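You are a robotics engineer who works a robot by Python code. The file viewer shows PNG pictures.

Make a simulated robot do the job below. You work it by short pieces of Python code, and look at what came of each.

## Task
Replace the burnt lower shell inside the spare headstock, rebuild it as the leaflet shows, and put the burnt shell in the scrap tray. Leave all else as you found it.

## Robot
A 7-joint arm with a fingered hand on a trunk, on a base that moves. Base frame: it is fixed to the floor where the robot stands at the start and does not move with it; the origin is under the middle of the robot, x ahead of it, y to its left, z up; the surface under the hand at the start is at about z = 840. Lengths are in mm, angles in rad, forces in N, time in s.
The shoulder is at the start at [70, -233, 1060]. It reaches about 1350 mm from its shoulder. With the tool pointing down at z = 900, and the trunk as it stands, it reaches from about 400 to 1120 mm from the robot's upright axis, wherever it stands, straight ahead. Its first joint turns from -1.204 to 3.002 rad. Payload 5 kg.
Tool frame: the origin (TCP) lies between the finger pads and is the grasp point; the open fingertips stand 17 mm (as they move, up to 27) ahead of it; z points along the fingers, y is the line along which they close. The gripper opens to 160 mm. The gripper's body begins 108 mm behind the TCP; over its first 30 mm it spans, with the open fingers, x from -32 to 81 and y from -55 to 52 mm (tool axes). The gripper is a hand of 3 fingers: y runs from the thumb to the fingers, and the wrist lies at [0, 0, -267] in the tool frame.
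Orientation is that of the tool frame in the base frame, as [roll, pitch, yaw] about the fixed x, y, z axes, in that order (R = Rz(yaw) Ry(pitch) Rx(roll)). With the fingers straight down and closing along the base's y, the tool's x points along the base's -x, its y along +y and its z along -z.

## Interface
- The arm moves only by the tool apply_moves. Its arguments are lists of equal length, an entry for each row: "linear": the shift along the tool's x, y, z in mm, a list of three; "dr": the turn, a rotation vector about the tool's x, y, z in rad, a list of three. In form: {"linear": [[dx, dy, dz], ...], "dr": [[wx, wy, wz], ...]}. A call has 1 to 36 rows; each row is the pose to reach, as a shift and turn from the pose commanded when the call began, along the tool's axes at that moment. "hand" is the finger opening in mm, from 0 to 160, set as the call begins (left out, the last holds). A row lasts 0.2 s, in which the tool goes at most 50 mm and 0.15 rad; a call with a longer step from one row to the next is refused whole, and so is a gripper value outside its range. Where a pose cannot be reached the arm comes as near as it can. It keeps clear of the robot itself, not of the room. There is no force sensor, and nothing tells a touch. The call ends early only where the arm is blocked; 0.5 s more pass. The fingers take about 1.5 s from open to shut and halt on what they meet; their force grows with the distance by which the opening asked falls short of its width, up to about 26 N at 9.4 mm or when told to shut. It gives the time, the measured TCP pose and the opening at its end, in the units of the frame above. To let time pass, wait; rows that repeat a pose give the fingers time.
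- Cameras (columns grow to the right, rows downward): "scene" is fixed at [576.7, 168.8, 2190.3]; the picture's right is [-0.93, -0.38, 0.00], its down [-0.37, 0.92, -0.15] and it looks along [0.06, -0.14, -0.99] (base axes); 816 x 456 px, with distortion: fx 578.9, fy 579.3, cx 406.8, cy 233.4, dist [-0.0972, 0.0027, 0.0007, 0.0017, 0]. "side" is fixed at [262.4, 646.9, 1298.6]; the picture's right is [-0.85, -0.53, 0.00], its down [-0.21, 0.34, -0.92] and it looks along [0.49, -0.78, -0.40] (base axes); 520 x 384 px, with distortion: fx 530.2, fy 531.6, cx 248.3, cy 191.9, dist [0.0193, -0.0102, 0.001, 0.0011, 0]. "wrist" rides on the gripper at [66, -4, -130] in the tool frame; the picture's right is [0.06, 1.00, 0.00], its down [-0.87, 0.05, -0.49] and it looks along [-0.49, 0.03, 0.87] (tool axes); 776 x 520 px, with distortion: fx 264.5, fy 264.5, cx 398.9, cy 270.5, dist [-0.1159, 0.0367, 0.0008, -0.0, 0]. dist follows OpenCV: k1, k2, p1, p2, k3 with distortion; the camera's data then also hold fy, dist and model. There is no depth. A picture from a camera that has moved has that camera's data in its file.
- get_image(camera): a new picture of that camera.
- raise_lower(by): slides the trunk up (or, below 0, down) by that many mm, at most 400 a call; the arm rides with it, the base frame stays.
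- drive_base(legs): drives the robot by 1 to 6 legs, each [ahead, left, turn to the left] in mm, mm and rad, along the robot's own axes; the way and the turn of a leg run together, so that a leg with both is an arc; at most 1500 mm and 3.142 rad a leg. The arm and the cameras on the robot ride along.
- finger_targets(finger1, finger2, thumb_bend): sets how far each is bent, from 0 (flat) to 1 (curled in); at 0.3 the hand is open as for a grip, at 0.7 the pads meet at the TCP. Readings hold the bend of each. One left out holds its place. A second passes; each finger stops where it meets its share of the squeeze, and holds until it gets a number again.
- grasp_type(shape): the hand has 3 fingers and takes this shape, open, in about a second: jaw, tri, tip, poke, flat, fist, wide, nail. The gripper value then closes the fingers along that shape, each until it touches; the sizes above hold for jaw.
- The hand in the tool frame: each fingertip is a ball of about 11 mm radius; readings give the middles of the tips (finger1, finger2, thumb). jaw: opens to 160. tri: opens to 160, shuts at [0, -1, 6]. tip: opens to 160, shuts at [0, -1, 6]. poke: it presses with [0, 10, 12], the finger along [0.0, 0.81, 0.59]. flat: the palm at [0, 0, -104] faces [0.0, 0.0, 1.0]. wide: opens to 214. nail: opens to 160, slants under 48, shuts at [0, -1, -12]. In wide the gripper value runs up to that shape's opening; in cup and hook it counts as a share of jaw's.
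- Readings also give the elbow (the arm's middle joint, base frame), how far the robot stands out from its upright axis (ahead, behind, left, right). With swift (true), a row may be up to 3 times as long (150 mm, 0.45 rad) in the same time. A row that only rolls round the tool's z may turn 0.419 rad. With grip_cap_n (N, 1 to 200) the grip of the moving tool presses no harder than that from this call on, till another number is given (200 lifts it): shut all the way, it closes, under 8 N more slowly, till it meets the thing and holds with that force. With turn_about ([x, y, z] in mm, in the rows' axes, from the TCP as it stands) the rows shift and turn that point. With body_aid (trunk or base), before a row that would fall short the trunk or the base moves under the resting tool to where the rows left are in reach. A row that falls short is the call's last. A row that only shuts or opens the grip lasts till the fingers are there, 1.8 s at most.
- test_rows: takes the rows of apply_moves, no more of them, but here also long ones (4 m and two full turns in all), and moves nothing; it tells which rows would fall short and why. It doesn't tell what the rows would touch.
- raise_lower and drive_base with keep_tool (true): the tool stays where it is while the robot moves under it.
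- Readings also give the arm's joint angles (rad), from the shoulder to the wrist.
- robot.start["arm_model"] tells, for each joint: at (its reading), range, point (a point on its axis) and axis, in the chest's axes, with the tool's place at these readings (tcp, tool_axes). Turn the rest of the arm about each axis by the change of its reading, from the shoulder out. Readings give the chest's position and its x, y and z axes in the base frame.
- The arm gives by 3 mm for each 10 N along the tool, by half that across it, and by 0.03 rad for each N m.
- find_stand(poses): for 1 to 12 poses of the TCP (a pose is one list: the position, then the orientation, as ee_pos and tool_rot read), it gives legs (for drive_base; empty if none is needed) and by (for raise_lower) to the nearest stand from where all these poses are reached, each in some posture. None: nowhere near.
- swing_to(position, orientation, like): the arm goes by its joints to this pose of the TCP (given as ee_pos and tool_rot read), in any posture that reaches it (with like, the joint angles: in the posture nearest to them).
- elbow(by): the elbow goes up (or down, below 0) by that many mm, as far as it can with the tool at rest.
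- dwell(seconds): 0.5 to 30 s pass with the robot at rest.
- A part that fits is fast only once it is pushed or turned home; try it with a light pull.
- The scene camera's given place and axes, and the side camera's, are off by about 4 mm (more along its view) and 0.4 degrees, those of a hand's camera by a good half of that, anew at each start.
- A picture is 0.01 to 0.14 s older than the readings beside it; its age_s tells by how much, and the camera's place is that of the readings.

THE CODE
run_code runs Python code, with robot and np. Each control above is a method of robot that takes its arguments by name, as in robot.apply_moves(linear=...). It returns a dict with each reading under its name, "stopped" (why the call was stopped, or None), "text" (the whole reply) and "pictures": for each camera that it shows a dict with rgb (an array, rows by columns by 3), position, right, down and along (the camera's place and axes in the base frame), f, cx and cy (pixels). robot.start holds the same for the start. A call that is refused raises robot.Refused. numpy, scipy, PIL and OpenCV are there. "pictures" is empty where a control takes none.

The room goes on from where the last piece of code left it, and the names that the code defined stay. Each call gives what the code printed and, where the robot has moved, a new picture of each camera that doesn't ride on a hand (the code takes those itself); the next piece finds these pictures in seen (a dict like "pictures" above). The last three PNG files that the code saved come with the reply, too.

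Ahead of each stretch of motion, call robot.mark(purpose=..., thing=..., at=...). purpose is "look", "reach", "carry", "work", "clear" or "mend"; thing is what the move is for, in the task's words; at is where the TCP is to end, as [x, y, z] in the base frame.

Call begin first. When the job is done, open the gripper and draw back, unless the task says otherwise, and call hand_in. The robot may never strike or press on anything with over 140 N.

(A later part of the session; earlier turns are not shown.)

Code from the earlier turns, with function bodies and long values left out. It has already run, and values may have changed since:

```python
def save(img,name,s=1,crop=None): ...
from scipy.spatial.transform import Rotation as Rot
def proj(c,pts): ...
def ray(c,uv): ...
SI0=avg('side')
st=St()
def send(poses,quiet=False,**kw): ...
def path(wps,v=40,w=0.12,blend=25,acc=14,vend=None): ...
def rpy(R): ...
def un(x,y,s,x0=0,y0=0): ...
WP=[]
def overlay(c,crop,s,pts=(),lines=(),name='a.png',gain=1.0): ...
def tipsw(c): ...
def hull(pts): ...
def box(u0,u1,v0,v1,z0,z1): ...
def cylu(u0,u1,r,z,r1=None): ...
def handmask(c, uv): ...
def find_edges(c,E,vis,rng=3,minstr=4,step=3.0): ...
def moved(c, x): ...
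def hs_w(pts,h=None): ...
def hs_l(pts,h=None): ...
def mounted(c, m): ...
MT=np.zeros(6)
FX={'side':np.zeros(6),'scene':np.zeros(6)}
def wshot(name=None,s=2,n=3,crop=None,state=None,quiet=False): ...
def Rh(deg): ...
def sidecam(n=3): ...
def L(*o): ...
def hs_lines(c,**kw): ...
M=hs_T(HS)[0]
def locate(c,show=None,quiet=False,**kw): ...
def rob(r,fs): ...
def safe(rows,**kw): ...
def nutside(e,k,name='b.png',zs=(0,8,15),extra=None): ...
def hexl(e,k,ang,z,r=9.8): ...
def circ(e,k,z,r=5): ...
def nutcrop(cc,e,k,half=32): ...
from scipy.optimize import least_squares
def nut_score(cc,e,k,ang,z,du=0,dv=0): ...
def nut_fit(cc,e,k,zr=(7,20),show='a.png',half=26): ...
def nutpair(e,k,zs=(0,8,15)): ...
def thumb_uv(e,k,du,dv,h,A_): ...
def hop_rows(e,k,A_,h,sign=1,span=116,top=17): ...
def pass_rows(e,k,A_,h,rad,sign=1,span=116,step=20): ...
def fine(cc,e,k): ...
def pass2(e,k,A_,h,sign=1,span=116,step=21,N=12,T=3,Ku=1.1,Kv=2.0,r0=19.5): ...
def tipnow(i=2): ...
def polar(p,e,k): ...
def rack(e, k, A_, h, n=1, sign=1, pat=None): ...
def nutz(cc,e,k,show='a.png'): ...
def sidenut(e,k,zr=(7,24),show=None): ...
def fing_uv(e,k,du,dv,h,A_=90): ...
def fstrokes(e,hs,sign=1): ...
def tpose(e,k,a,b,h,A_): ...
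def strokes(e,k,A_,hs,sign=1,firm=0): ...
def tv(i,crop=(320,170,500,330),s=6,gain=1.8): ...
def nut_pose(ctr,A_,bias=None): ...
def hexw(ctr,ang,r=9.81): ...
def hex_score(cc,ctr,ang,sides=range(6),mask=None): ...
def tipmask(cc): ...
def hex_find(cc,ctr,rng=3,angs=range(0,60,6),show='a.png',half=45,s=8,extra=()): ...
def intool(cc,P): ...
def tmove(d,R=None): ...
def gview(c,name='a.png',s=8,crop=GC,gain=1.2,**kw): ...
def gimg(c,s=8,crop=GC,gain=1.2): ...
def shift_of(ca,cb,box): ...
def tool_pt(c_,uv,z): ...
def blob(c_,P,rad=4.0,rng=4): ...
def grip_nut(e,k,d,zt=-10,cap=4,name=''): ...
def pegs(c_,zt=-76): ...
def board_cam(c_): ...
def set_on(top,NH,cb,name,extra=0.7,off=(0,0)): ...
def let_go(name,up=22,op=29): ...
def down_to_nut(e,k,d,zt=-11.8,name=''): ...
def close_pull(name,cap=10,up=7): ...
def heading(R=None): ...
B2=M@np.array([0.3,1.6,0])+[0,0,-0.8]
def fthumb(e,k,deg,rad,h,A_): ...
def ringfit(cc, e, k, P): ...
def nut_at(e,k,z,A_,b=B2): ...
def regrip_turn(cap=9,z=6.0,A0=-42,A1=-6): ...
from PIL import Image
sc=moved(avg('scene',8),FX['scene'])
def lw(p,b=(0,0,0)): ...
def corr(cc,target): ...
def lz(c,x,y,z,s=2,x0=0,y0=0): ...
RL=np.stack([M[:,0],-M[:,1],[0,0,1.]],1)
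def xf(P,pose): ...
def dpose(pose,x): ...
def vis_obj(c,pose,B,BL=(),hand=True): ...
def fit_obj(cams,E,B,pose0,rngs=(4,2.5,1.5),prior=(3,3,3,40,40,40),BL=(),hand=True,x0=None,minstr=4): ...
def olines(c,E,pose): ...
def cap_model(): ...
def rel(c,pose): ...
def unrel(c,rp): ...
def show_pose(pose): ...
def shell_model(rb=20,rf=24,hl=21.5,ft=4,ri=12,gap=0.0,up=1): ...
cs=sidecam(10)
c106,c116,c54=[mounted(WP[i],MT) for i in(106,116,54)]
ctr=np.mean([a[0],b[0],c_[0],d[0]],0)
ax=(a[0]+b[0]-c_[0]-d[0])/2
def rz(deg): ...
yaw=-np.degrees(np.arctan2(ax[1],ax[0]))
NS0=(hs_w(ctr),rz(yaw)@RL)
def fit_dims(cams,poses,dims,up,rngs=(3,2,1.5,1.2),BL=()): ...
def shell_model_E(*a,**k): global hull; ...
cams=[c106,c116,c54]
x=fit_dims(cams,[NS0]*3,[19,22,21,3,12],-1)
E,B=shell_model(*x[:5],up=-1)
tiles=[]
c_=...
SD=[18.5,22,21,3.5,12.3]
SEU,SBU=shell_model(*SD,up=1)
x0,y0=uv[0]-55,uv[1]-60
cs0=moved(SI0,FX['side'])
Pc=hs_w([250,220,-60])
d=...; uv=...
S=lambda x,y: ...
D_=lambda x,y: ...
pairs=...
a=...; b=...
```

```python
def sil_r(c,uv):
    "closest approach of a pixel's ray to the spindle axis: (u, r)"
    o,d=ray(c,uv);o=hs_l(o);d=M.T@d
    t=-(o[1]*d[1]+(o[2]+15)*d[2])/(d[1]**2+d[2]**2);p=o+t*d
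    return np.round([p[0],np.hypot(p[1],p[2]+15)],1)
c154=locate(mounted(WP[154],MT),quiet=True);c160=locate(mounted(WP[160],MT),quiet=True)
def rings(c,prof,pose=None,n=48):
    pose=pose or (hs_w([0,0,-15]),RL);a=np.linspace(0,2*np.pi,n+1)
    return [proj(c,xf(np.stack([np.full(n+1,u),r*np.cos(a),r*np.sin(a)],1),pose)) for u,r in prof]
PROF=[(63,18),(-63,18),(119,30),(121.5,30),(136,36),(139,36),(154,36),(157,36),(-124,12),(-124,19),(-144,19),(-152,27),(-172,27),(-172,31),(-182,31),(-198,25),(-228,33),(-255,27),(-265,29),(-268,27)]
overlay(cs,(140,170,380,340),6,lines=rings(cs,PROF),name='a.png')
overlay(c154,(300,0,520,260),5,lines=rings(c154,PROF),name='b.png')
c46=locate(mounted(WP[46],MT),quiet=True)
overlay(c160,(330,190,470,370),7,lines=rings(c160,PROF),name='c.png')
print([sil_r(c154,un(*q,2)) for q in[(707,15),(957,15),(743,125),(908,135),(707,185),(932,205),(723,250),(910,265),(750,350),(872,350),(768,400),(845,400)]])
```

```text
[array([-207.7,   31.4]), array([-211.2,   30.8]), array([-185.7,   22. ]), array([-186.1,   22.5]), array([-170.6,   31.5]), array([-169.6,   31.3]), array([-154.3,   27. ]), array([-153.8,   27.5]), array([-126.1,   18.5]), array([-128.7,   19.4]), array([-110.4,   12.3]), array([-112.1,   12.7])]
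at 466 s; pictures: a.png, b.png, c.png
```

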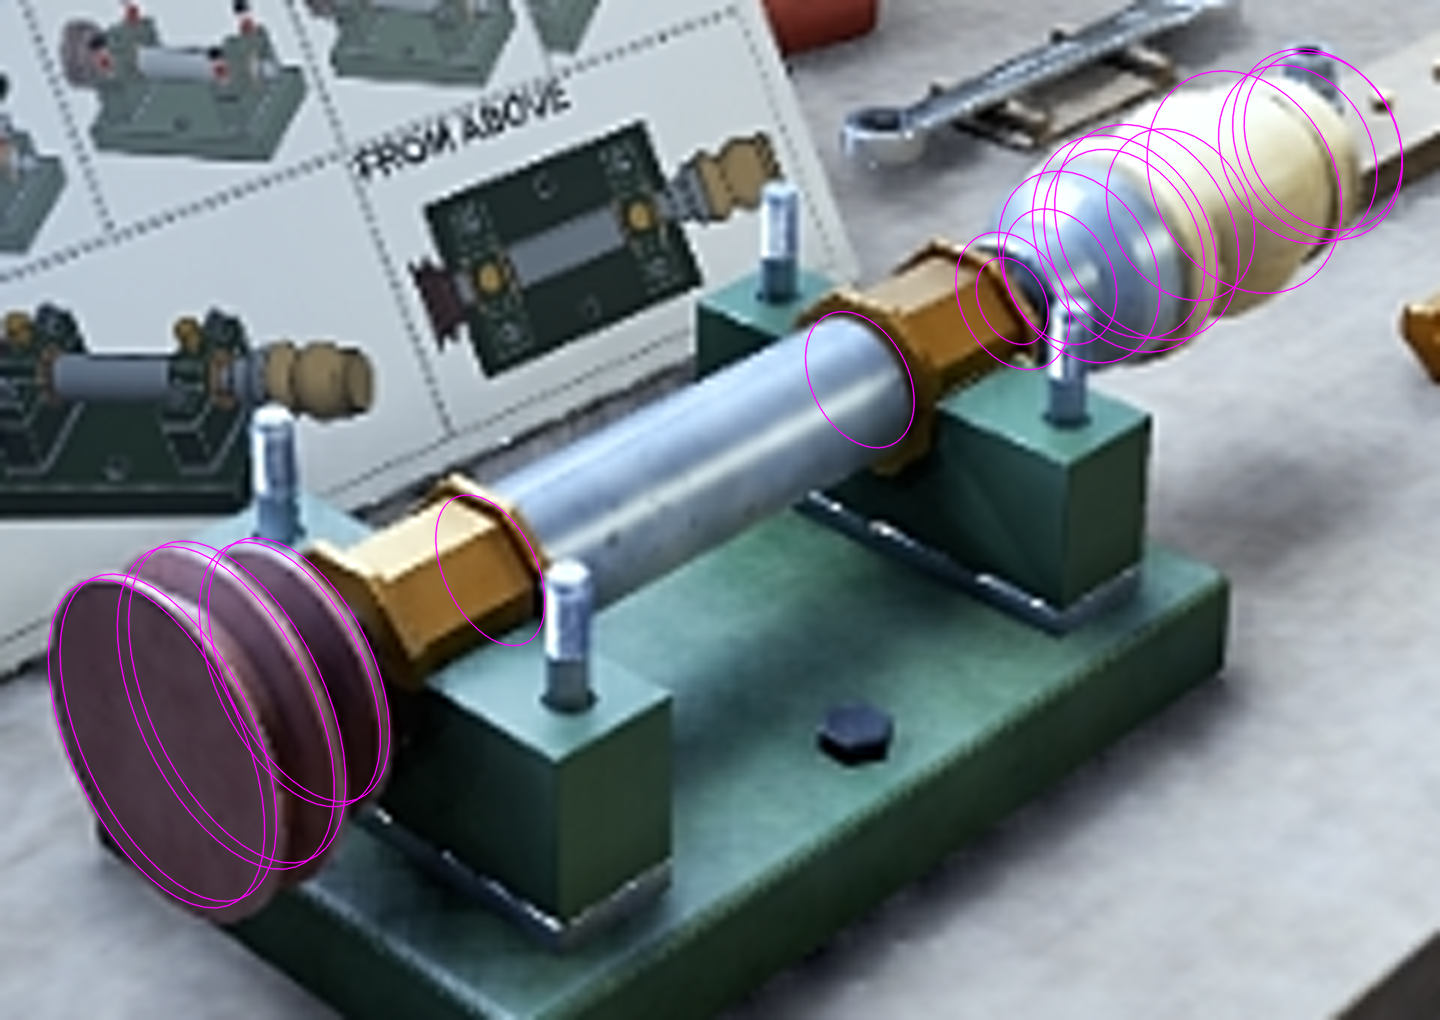

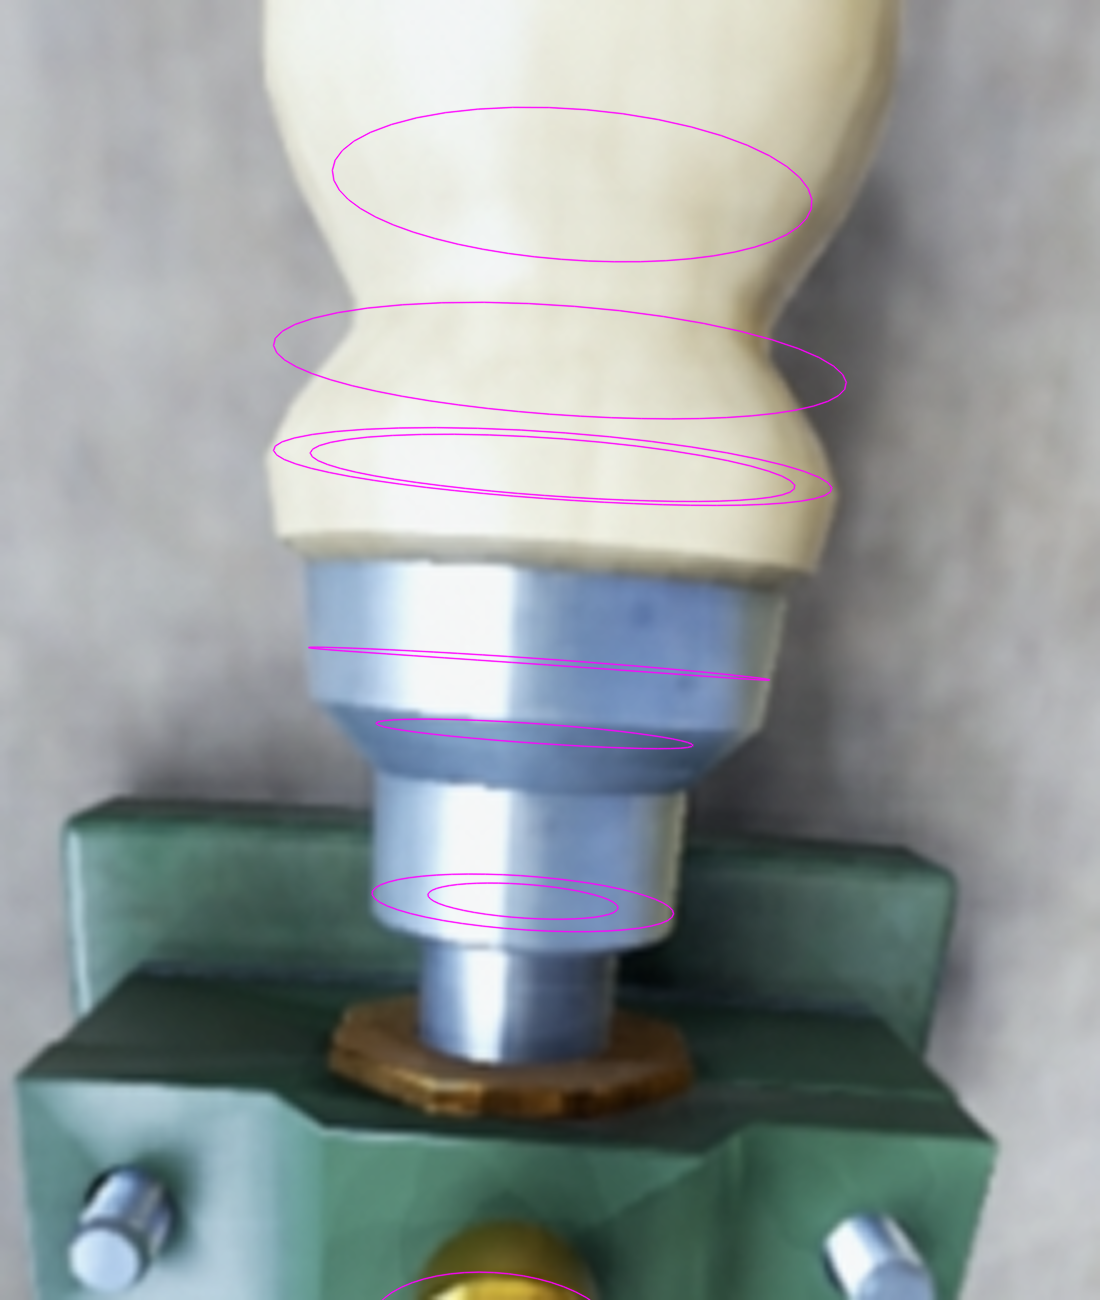

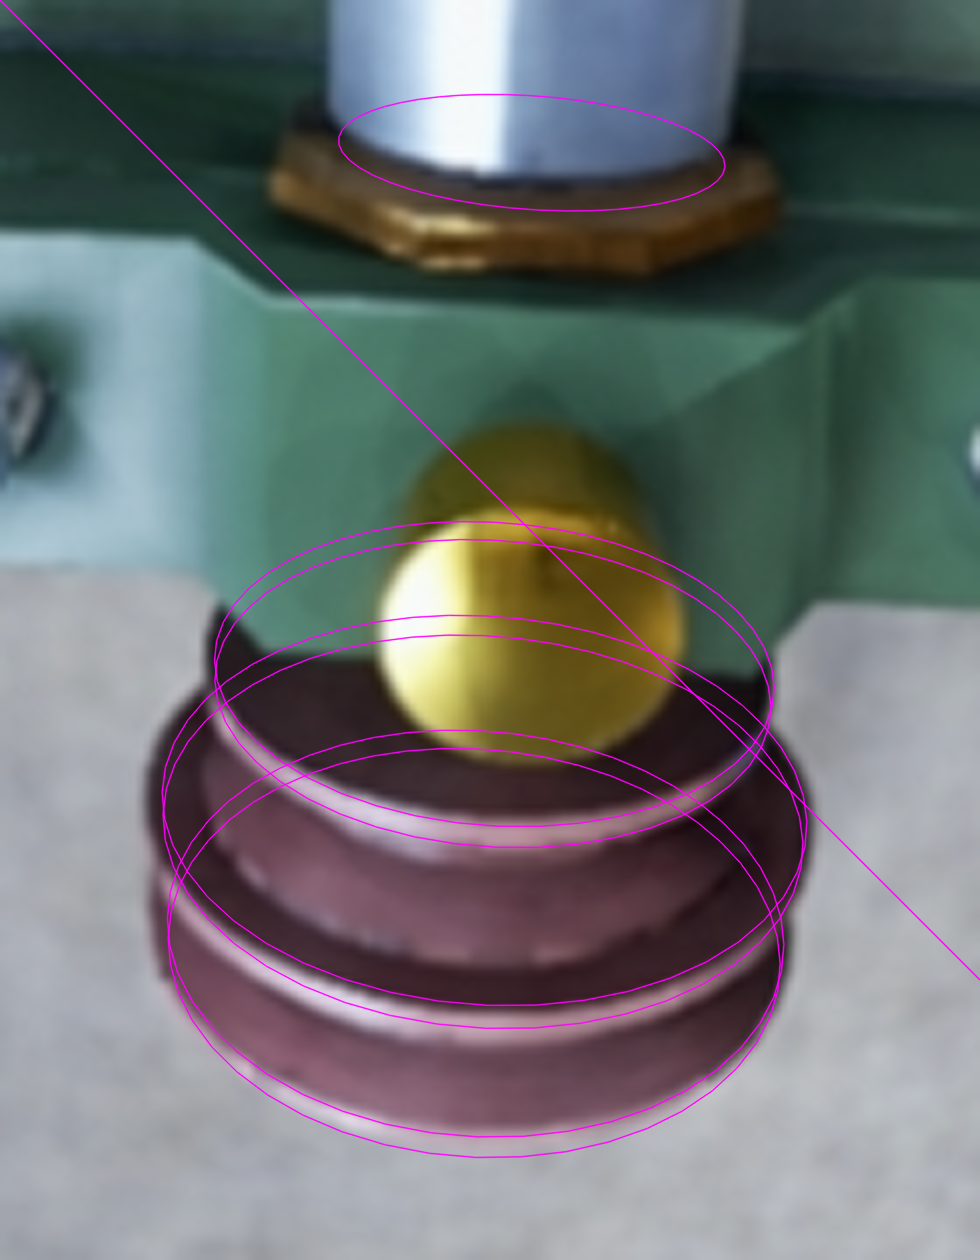

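```python
robot.mark(purpose='reach',thing='spindle',at=lw([-5,0,-21]).tolist())
r=robot.grasp_type(shape='jaw');st.last=r
send(path([(lw([425,-49,-25]),Rh(90),25)],vend=22)[:3],quiet=True) if False else None
rows=path([(lw([422,-49,-20]),Rh(90),25),(lw([250,-12,58],B2),Rh(90),45),(lw([20,0,62],B2),Rh(90),45),(lw([-5,0,10],B2),Rh(90),25)])
# the opening narrows only once the fingers are above the parked cap
k=next(i for i,(p,R) in enumerate(rows) if hs_l(p)[2]>-25);print(k,len(rows))
safe(rows,hand=150)
STATE=dict(caps=(),nuts=())
c=wshot('a.png',2); cc=locate(c)
print(hs_l(cc['tcp']),heading(cc['R']),[np.round(hs_l(t),1) for t in tipsw(cc)])
overlay(cc,(230,0,570,420),3,lines=hs_lines(cc,**STATE)+olines(cc,SEU,(hs_w([-84.9,0,-15.5]),RL))+olines(cc,SEU,(hs_w([84.9,0,-15.5]),RL)),name='b.png')
```

```text
2 16
t 471.2 pos [602.7  80.1 946.7] H [ -6.1   -3.45 946.7 ] err [-0.2  -0.69  0.85] rot err [-0.6  1.8 -2.8] open 149.7 stop None
   tips [[15.1, 85.2, 6.2], [-14.4, 85.1, 7.3], [-0.1, -87.1, 5.3]] q [1.861, 0.646, -2.086, 2.162, -1.171, 0.003, 0.105]
pic 165 tcp local [-8.22  1.71 13.06] off cmd [-1.59  1.66  2.26] rot [-1.6 -1.1 -2.7]
  fit: tcp shift [ 0.22 -0.25  1.41] rot [ 0.39 -0.5   0.71] n 236 md 0.2
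[-8.    1.46 14.47] 89.88806231473485 [array([-22.9, -83.8,   8.1]), array([  6.6, -83.6,   7. ]), array([-8.1, 88.6,  9.3])]
at 471 s; pictures: scene, side, a.png, b.png
```

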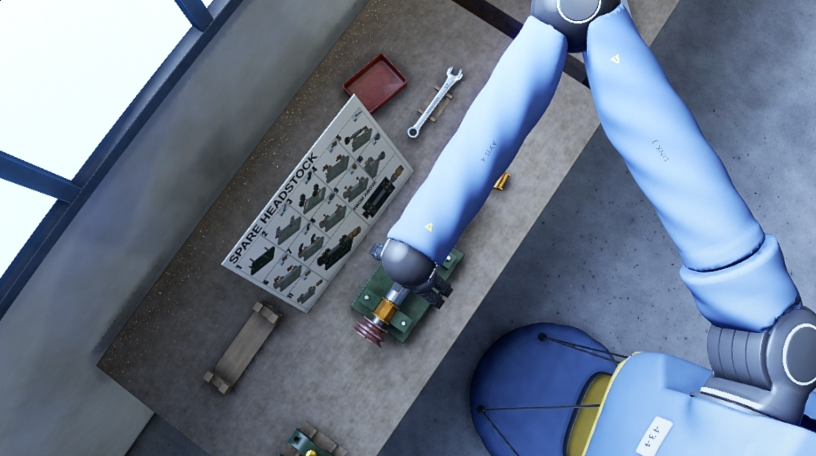

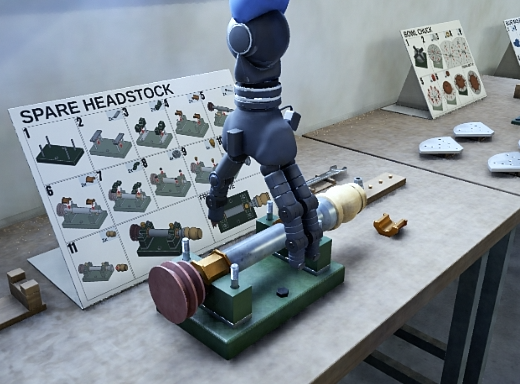

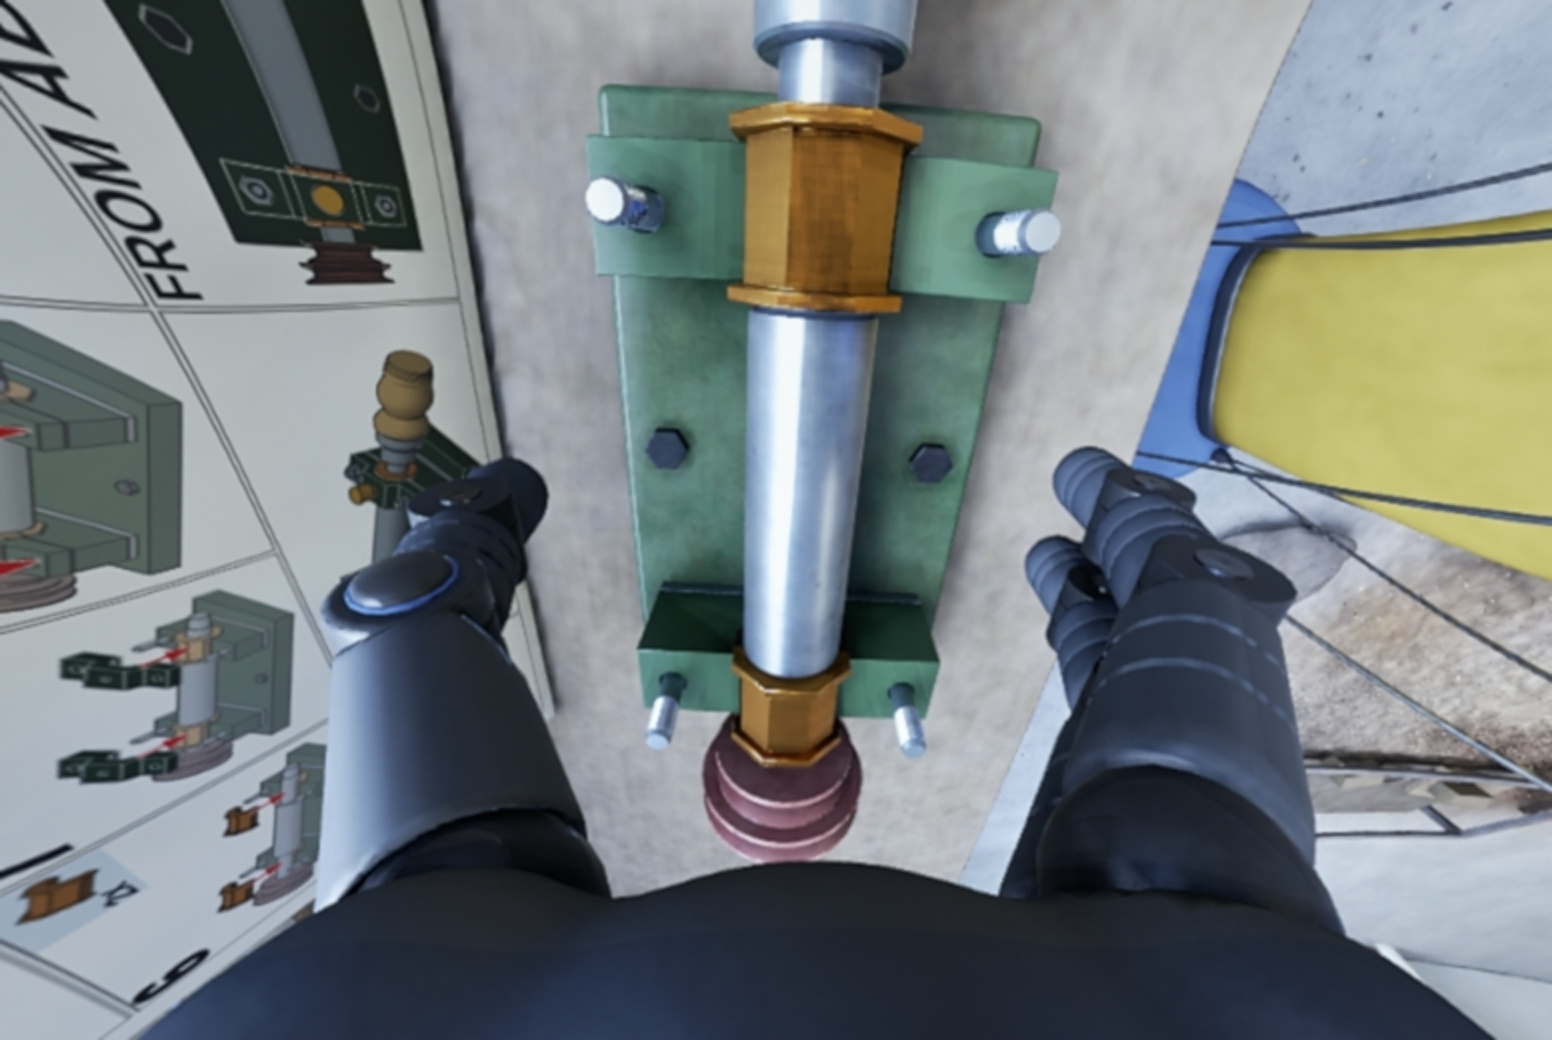

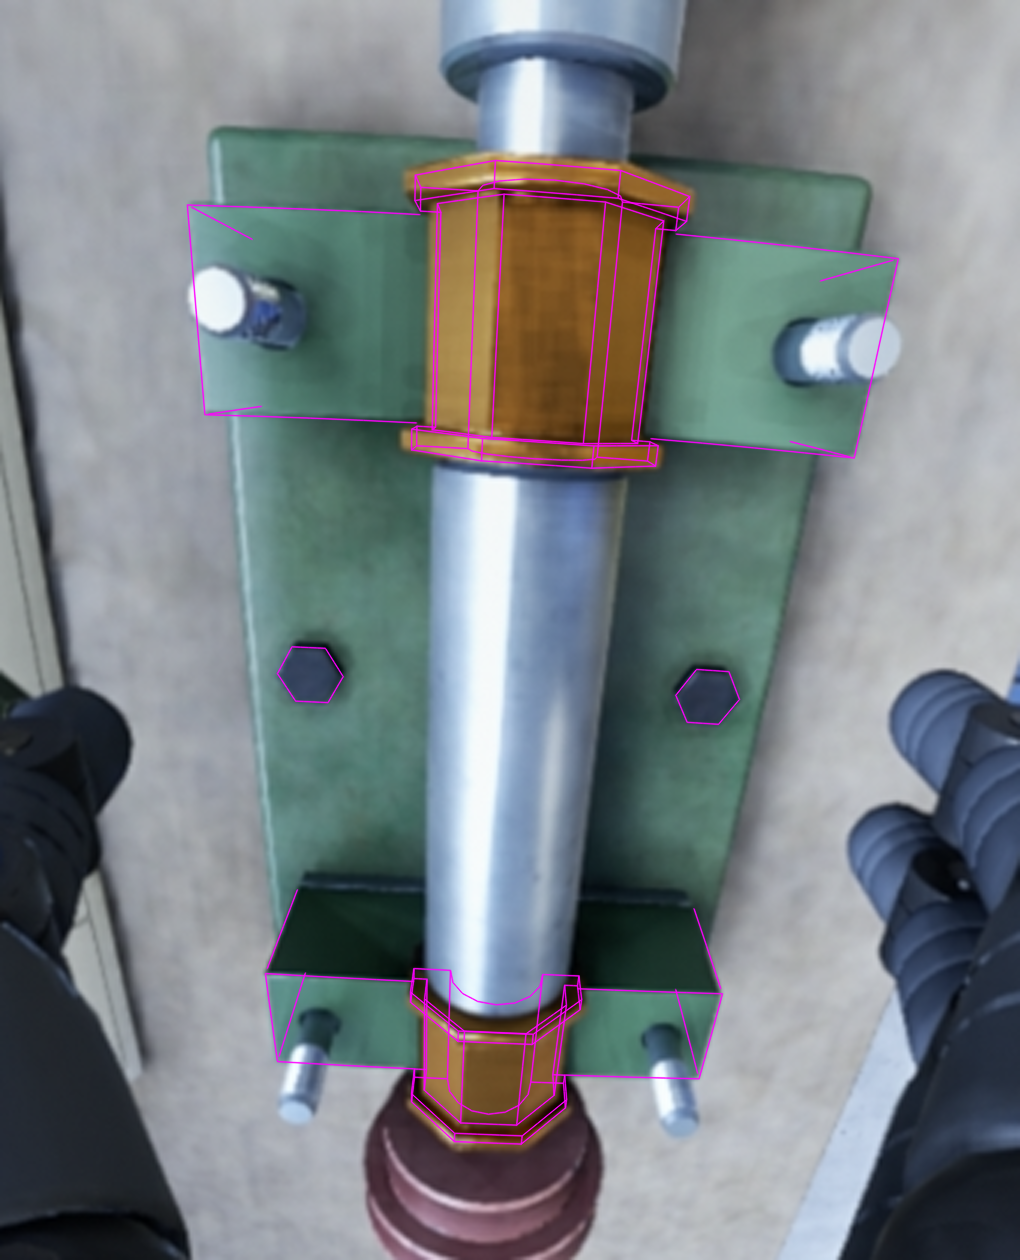

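```python
c165=cc
BLs=[hull(cylu(-61,61,18,-15.5)),hull(cylu(119,157,37,-15.5)),hull(cylu(-121,119,12,-15.5))]+[hull(box(e*84.9-16.9,e*84.9+16.9,k*19,k*62,-57,-15)) for e in(1,-1) for k in(1,-1)]
x=fit_dims([cc,cc],[(hs_w([-84.9,0,-15.5]),RL),(hs_w([84.9,0,-15.5]),RL)],[19,22.7,21.5,3.5,12.5],1,BL=BLs);print(np.round(x[:5],2),np.round(x[5:].reshape(-1,6),1))
p=corr(cc,[-5,0,-21]);
send(path([(p+[0,0,15],st.R,10),(p,st.R,8)],blend=5),hand=62)
c=wshot('a.png',2); cc=locate(c)
print(hs_l(cc['tcp']),heading(cc['R']),[np.round(hs_l(t),1) for t in tipsw(cc)])
```

```text
[  19.03   22.98   21.49    3.66 -560.02] [[-0.2 -0.6  0.3 -4.6 -2.6  0.4]
 [ 0.5  0.4  0.2 -1.7 -5.5 -3.8]]
t 472.7 pos [602.9  83.6 908.9] H [ -2.64  -4.02 908.9 ] err [ 0.78 -0.43 -1.48] rot err [-2.6  2.2 -2.8] open 76.2 stop None
   tips [[15.2, 43.5, 6.4], [-15.5, 43.4, 6.2], [-0.1, -53.8, 5.1]] q [1.805, 0.628, -2.112, 2.136, -1.138, -0.052, 0.093]
pic 166 tcp local [ -3.96   0.06 -25.54] off cmd [-0.33  1.47 -0.87] rot [-3.   0.  -3.3]
  fit: tcp shift [0.43 0.69 1.72] rot [-2.12  1.17  3.4 ] n 200 md 0.16
[ -3.53   0.75 -23.82] 90.00526056861852 [array([-18.8, -42.8, -30.1]), array([ 11.9, -42.7, -30.1]), array([ -3.5,  54.5, -28.9])]
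at 473 s; pictures: scene, side, a.png
```

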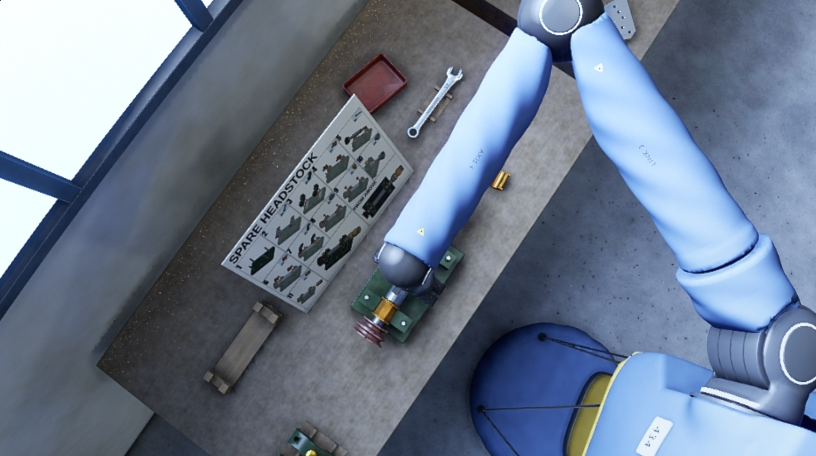

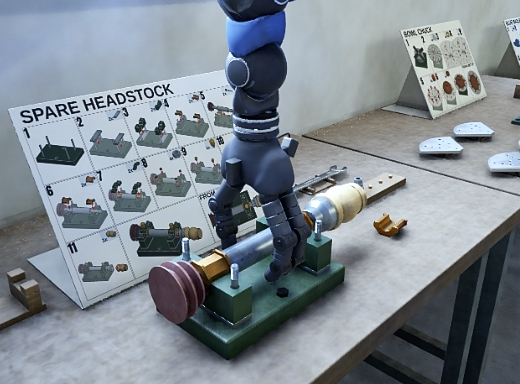

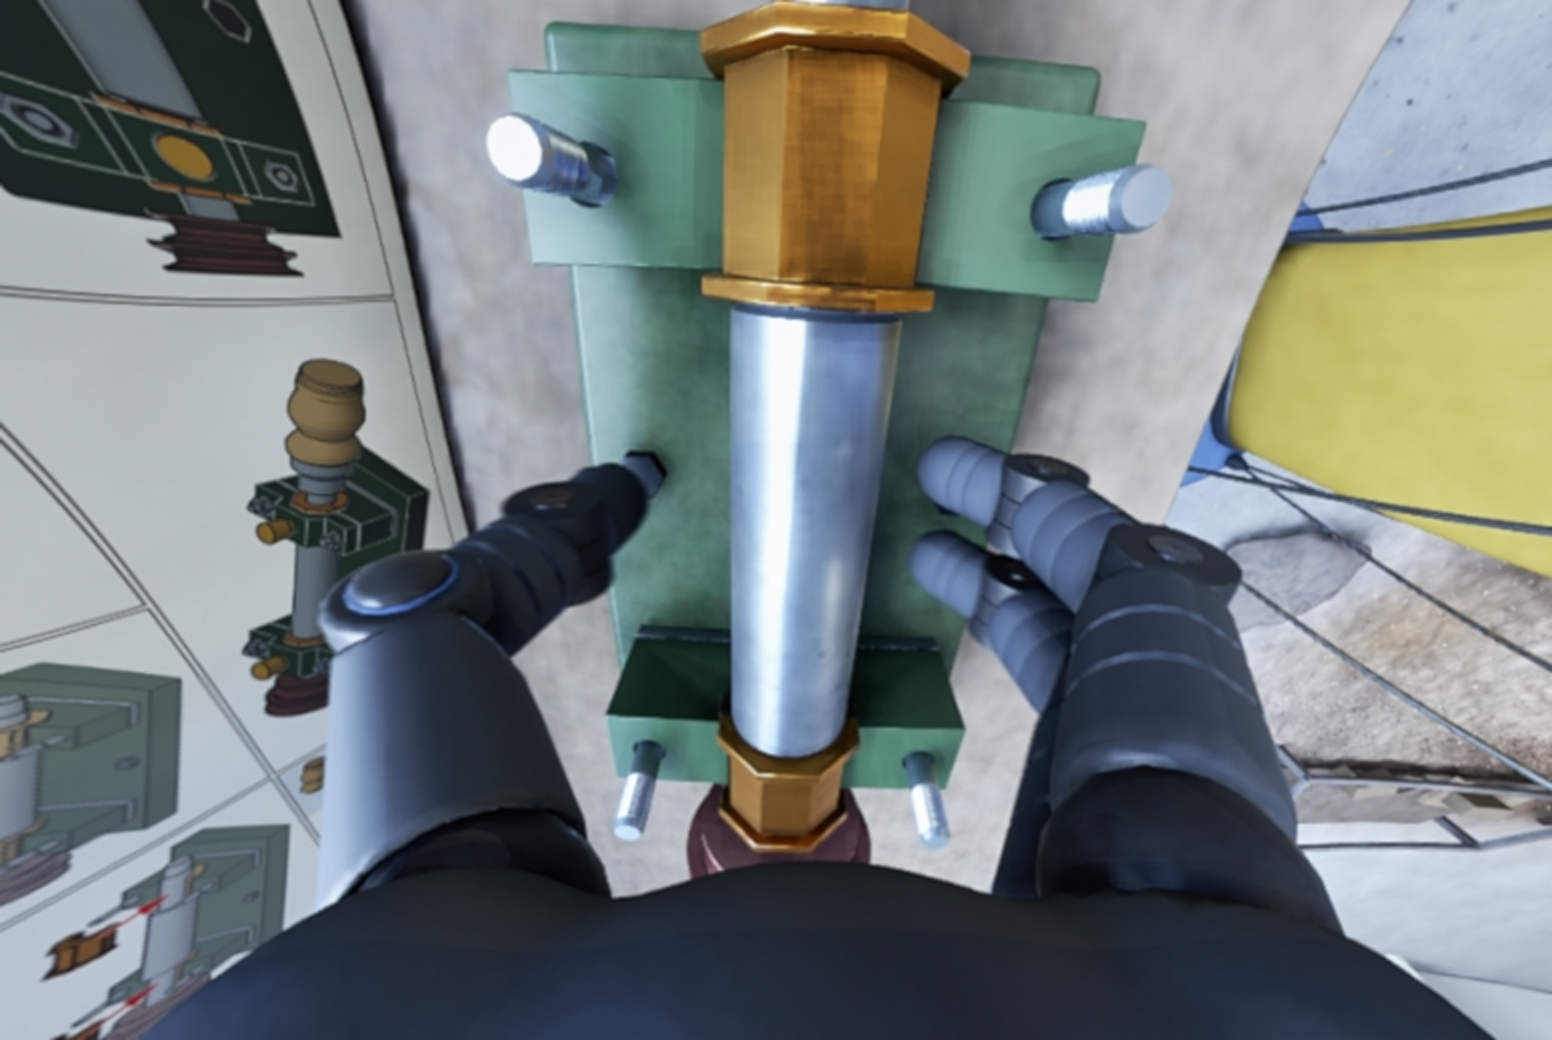

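```python
SD=[19,23,21.5,3.7,12.5]
SEU,SBU=shell_model(*SD,up=1);SEL,SBL=shell_model(*SD,up=-1)
cs_before=sidecam(8)
robot.mark(purpose='carry',thing='spindle',at=lw([339,221,-58]).tolist())
p=st.p+[0,0,3]+M@np.array([-1,0,0])
send([(p,st.R)]*2,hand=0,grip_cap_n=200)
c=wshot(); cc=locate(c);print(hs_l(cc['tcp']),[np.round(hs_l(t),1) for t in tipsw(cc)])
SPIN_PICK=(st.p.copy(),st.R.copy(),np.array(st.last['ee_pos']))
save(c['rgb'],'a.png',2)
cs=sidecam(4);save(cs['rgb'],'b.png',6,(140,170,380,340))
```

```text
t 473.9 pos [601.7  83.2 911.9] H [ -3.29  -5.1  911.9 ] err [-0.2   0.14 -1.48] rot err [-0.6  1.8 -2.8] open 42.8 stop None
   tips [[14.5, 29.9, 5.7], [-15.4, 29.5, 6.3], [-0.3, -34.5, 5.4]] q [1.81, 0.632, -2.108, 2.14, -1.141, -0.049, 0.094]
pic 167 tcp local [ -4.22  -0.4  -22.11] off cmd [ 0.41  1.01 -0.44] rot [-1.1 -0.8 -3.1]
  fit: tcp shift [-0.04  0.94  2.17] rot [-3.17  1.4   3.15] n 216 md 0.17
[ -4.26   0.54 -19.94] [array([-18.8, -29.4, -25.6]), array([ 11.1, -29. , -26.3]), array([ -4. ,  35. , -25.3])]
at 474 s; pictures: scene, side, a.png, b.png
```

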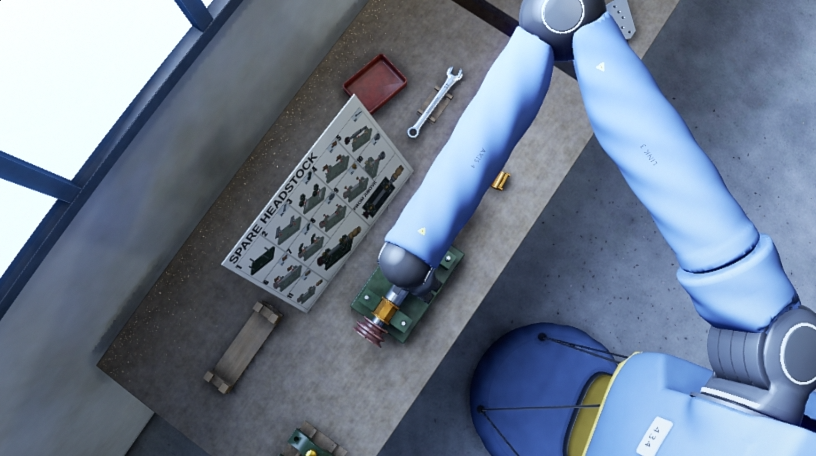

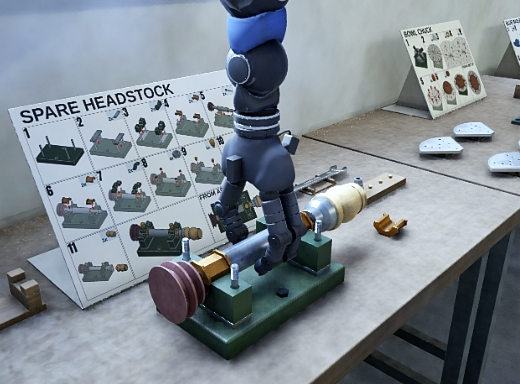

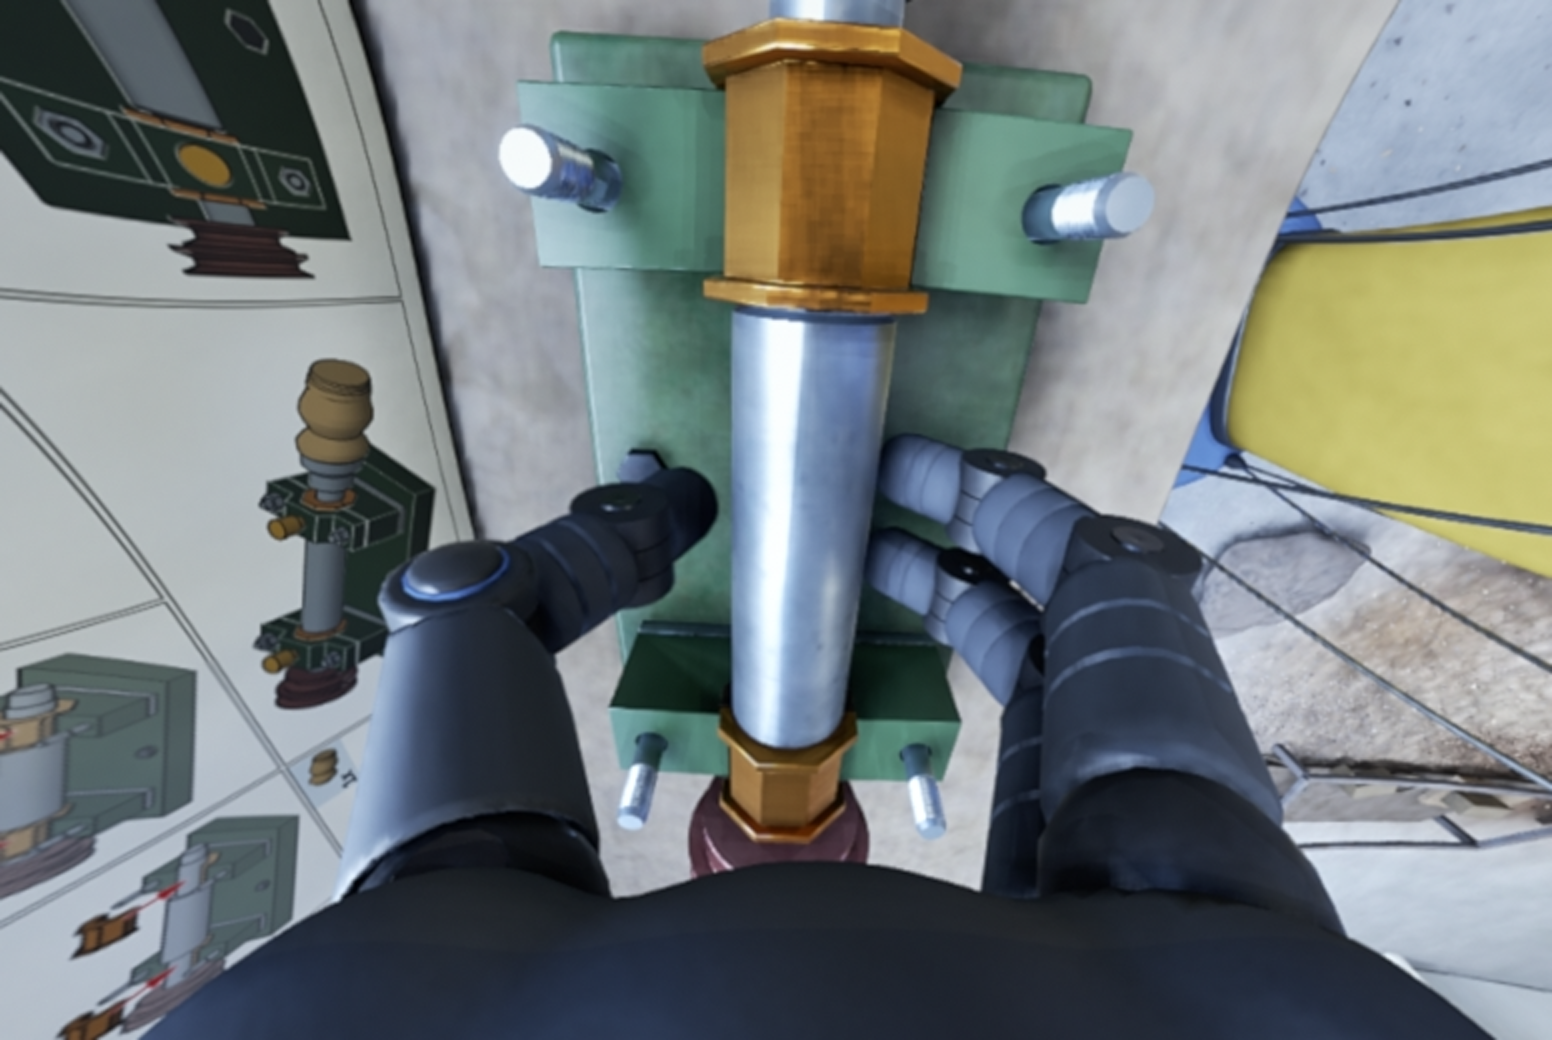

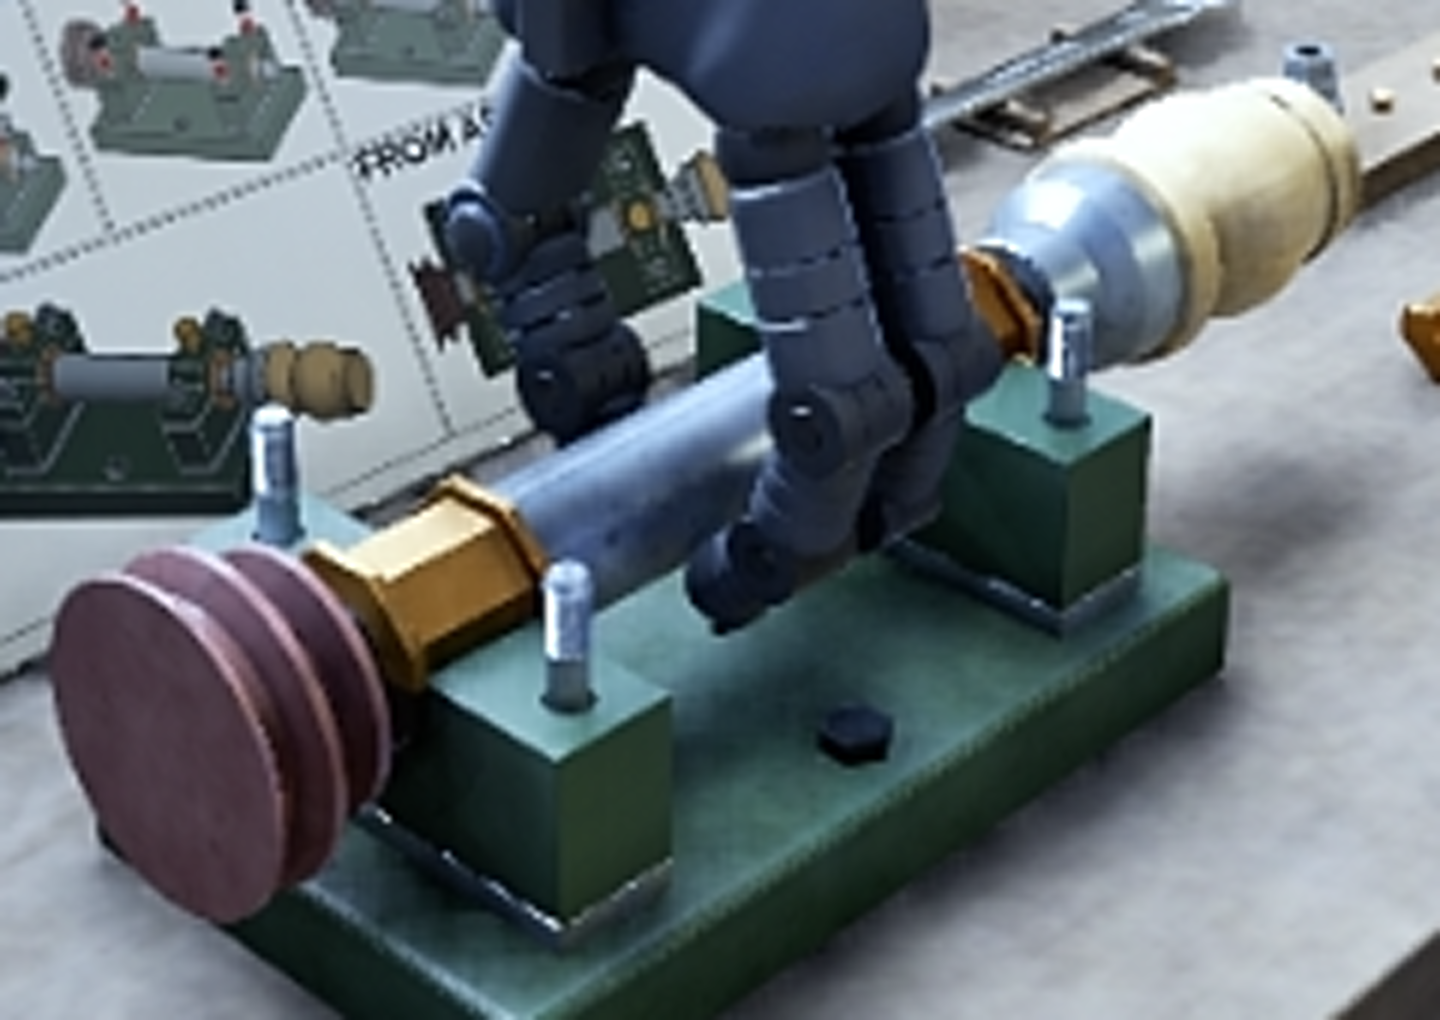

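```python
r=send([(st.p,st.R)])
c=wshot(); cc=locate(c);print(hs_l(cc['tcp']),[np.round(hs_l(t),1) for t in tipsw(cc)]);cG=cc
send([(st.p+[0,0,z],st.R) for z in (1,2.5,4.5,6.5,8)])
c=wshot('a.png',2); cc=locate(c);print(hs_l(cc['tcp']),[np.round(hs_l(t),1) for t in tipsw(cc)])
cs=sidecam(4);save(cs['rgb'],'b.png',6,(140,170,380,340))
for e in(-1,1):
    for c_ in(cG,cc):
        ps,x,q=fit_obj(c_,SEU,SBU,(hs_w([e*84.9,0,-15.2]),RL),rngs=(6,4,2.5,1.5),prior=(2,2,6,60,40,30));print(e,np.round(x,1),q)
```

```text
t 475.7 pos [602.7  83.7 910.7] H [ -2.59  -4.24 910.7 ] err [ 0.8   0.64 -2.68] rot err [-2.6  2.2 -2.8] open 26.8 stop None
   tips [[14.8, 22.4, 5.9], [-15.2, 21.4, 5.8], [0.2, -24.4, 4.5]] q [1.808, 0.632, -2.108, 2.142, -1.141, -0.049, 0.094]
pic 168 tcp local [ -4.87   0.33 -23.47] off cmd [-0.24  1.74 -1.8 ] rot [-0.5 -0.3 -0.6]
  fit: tcp shift [0.57 0.09 2.13] rot [-3.96  1.95  0.77] n 203 md 0.17
[ -4.3    0.42 -21.35] [array([-19.1, -22. , -27.2]), array([ 10.9, -21. , -27.2]), array([ -4.5,  24.8, -25.9])]
t 477.2 pos [601.4  81.9 913.5] H [ -4.63  -5.11 913.5 ] err [-0.5  -1.16 -7.88] rot err [-2.6  2.2 -2.8] open 24.4 stop None
   tips [[14.8, 21.6, 7.7], [-15.1, 23.6, 6.1], [0.2, -24.4, 4.5]] q [1.813, 0.632, -2.105, 2.147, -1.147, -0.045, 0.101]
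pic 169 tcp local [ -5.39   0.75 -19.98] off cmd [-0.76  2.16 -6.3 ] rot [-3.5  0.3 -1.9]
  fit: tcp shift [1.09 0.39 1.84] rot [-2.39  1.91  1.9 ] n 217 md 0.18
[ -4.31   1.14 -18.14] [array([-19.2, -20.5, -25.7]), array([ 10.8, -22.5, -24.3]), array([ -4.5,  25.5, -22.7])]
-1 [ 0.5 -0.7  0.4 -6.2 -9.7  1.6] (607, 0.24, 391)
-1 [  0.9  -1.    1.9 -15.7  11.9   2.8] (583, 0.26, 364)
1 [  1.6   0.5  -0.7  -0.5 -13.5  -5.8] (260, 0.28, 151)
1 [ 0.4 -0.2 -0.1  1.6 -0.8 -4.7] (279, 0.35, 150)
at 477 s; pictures: scene, side, a.png, b.png
```

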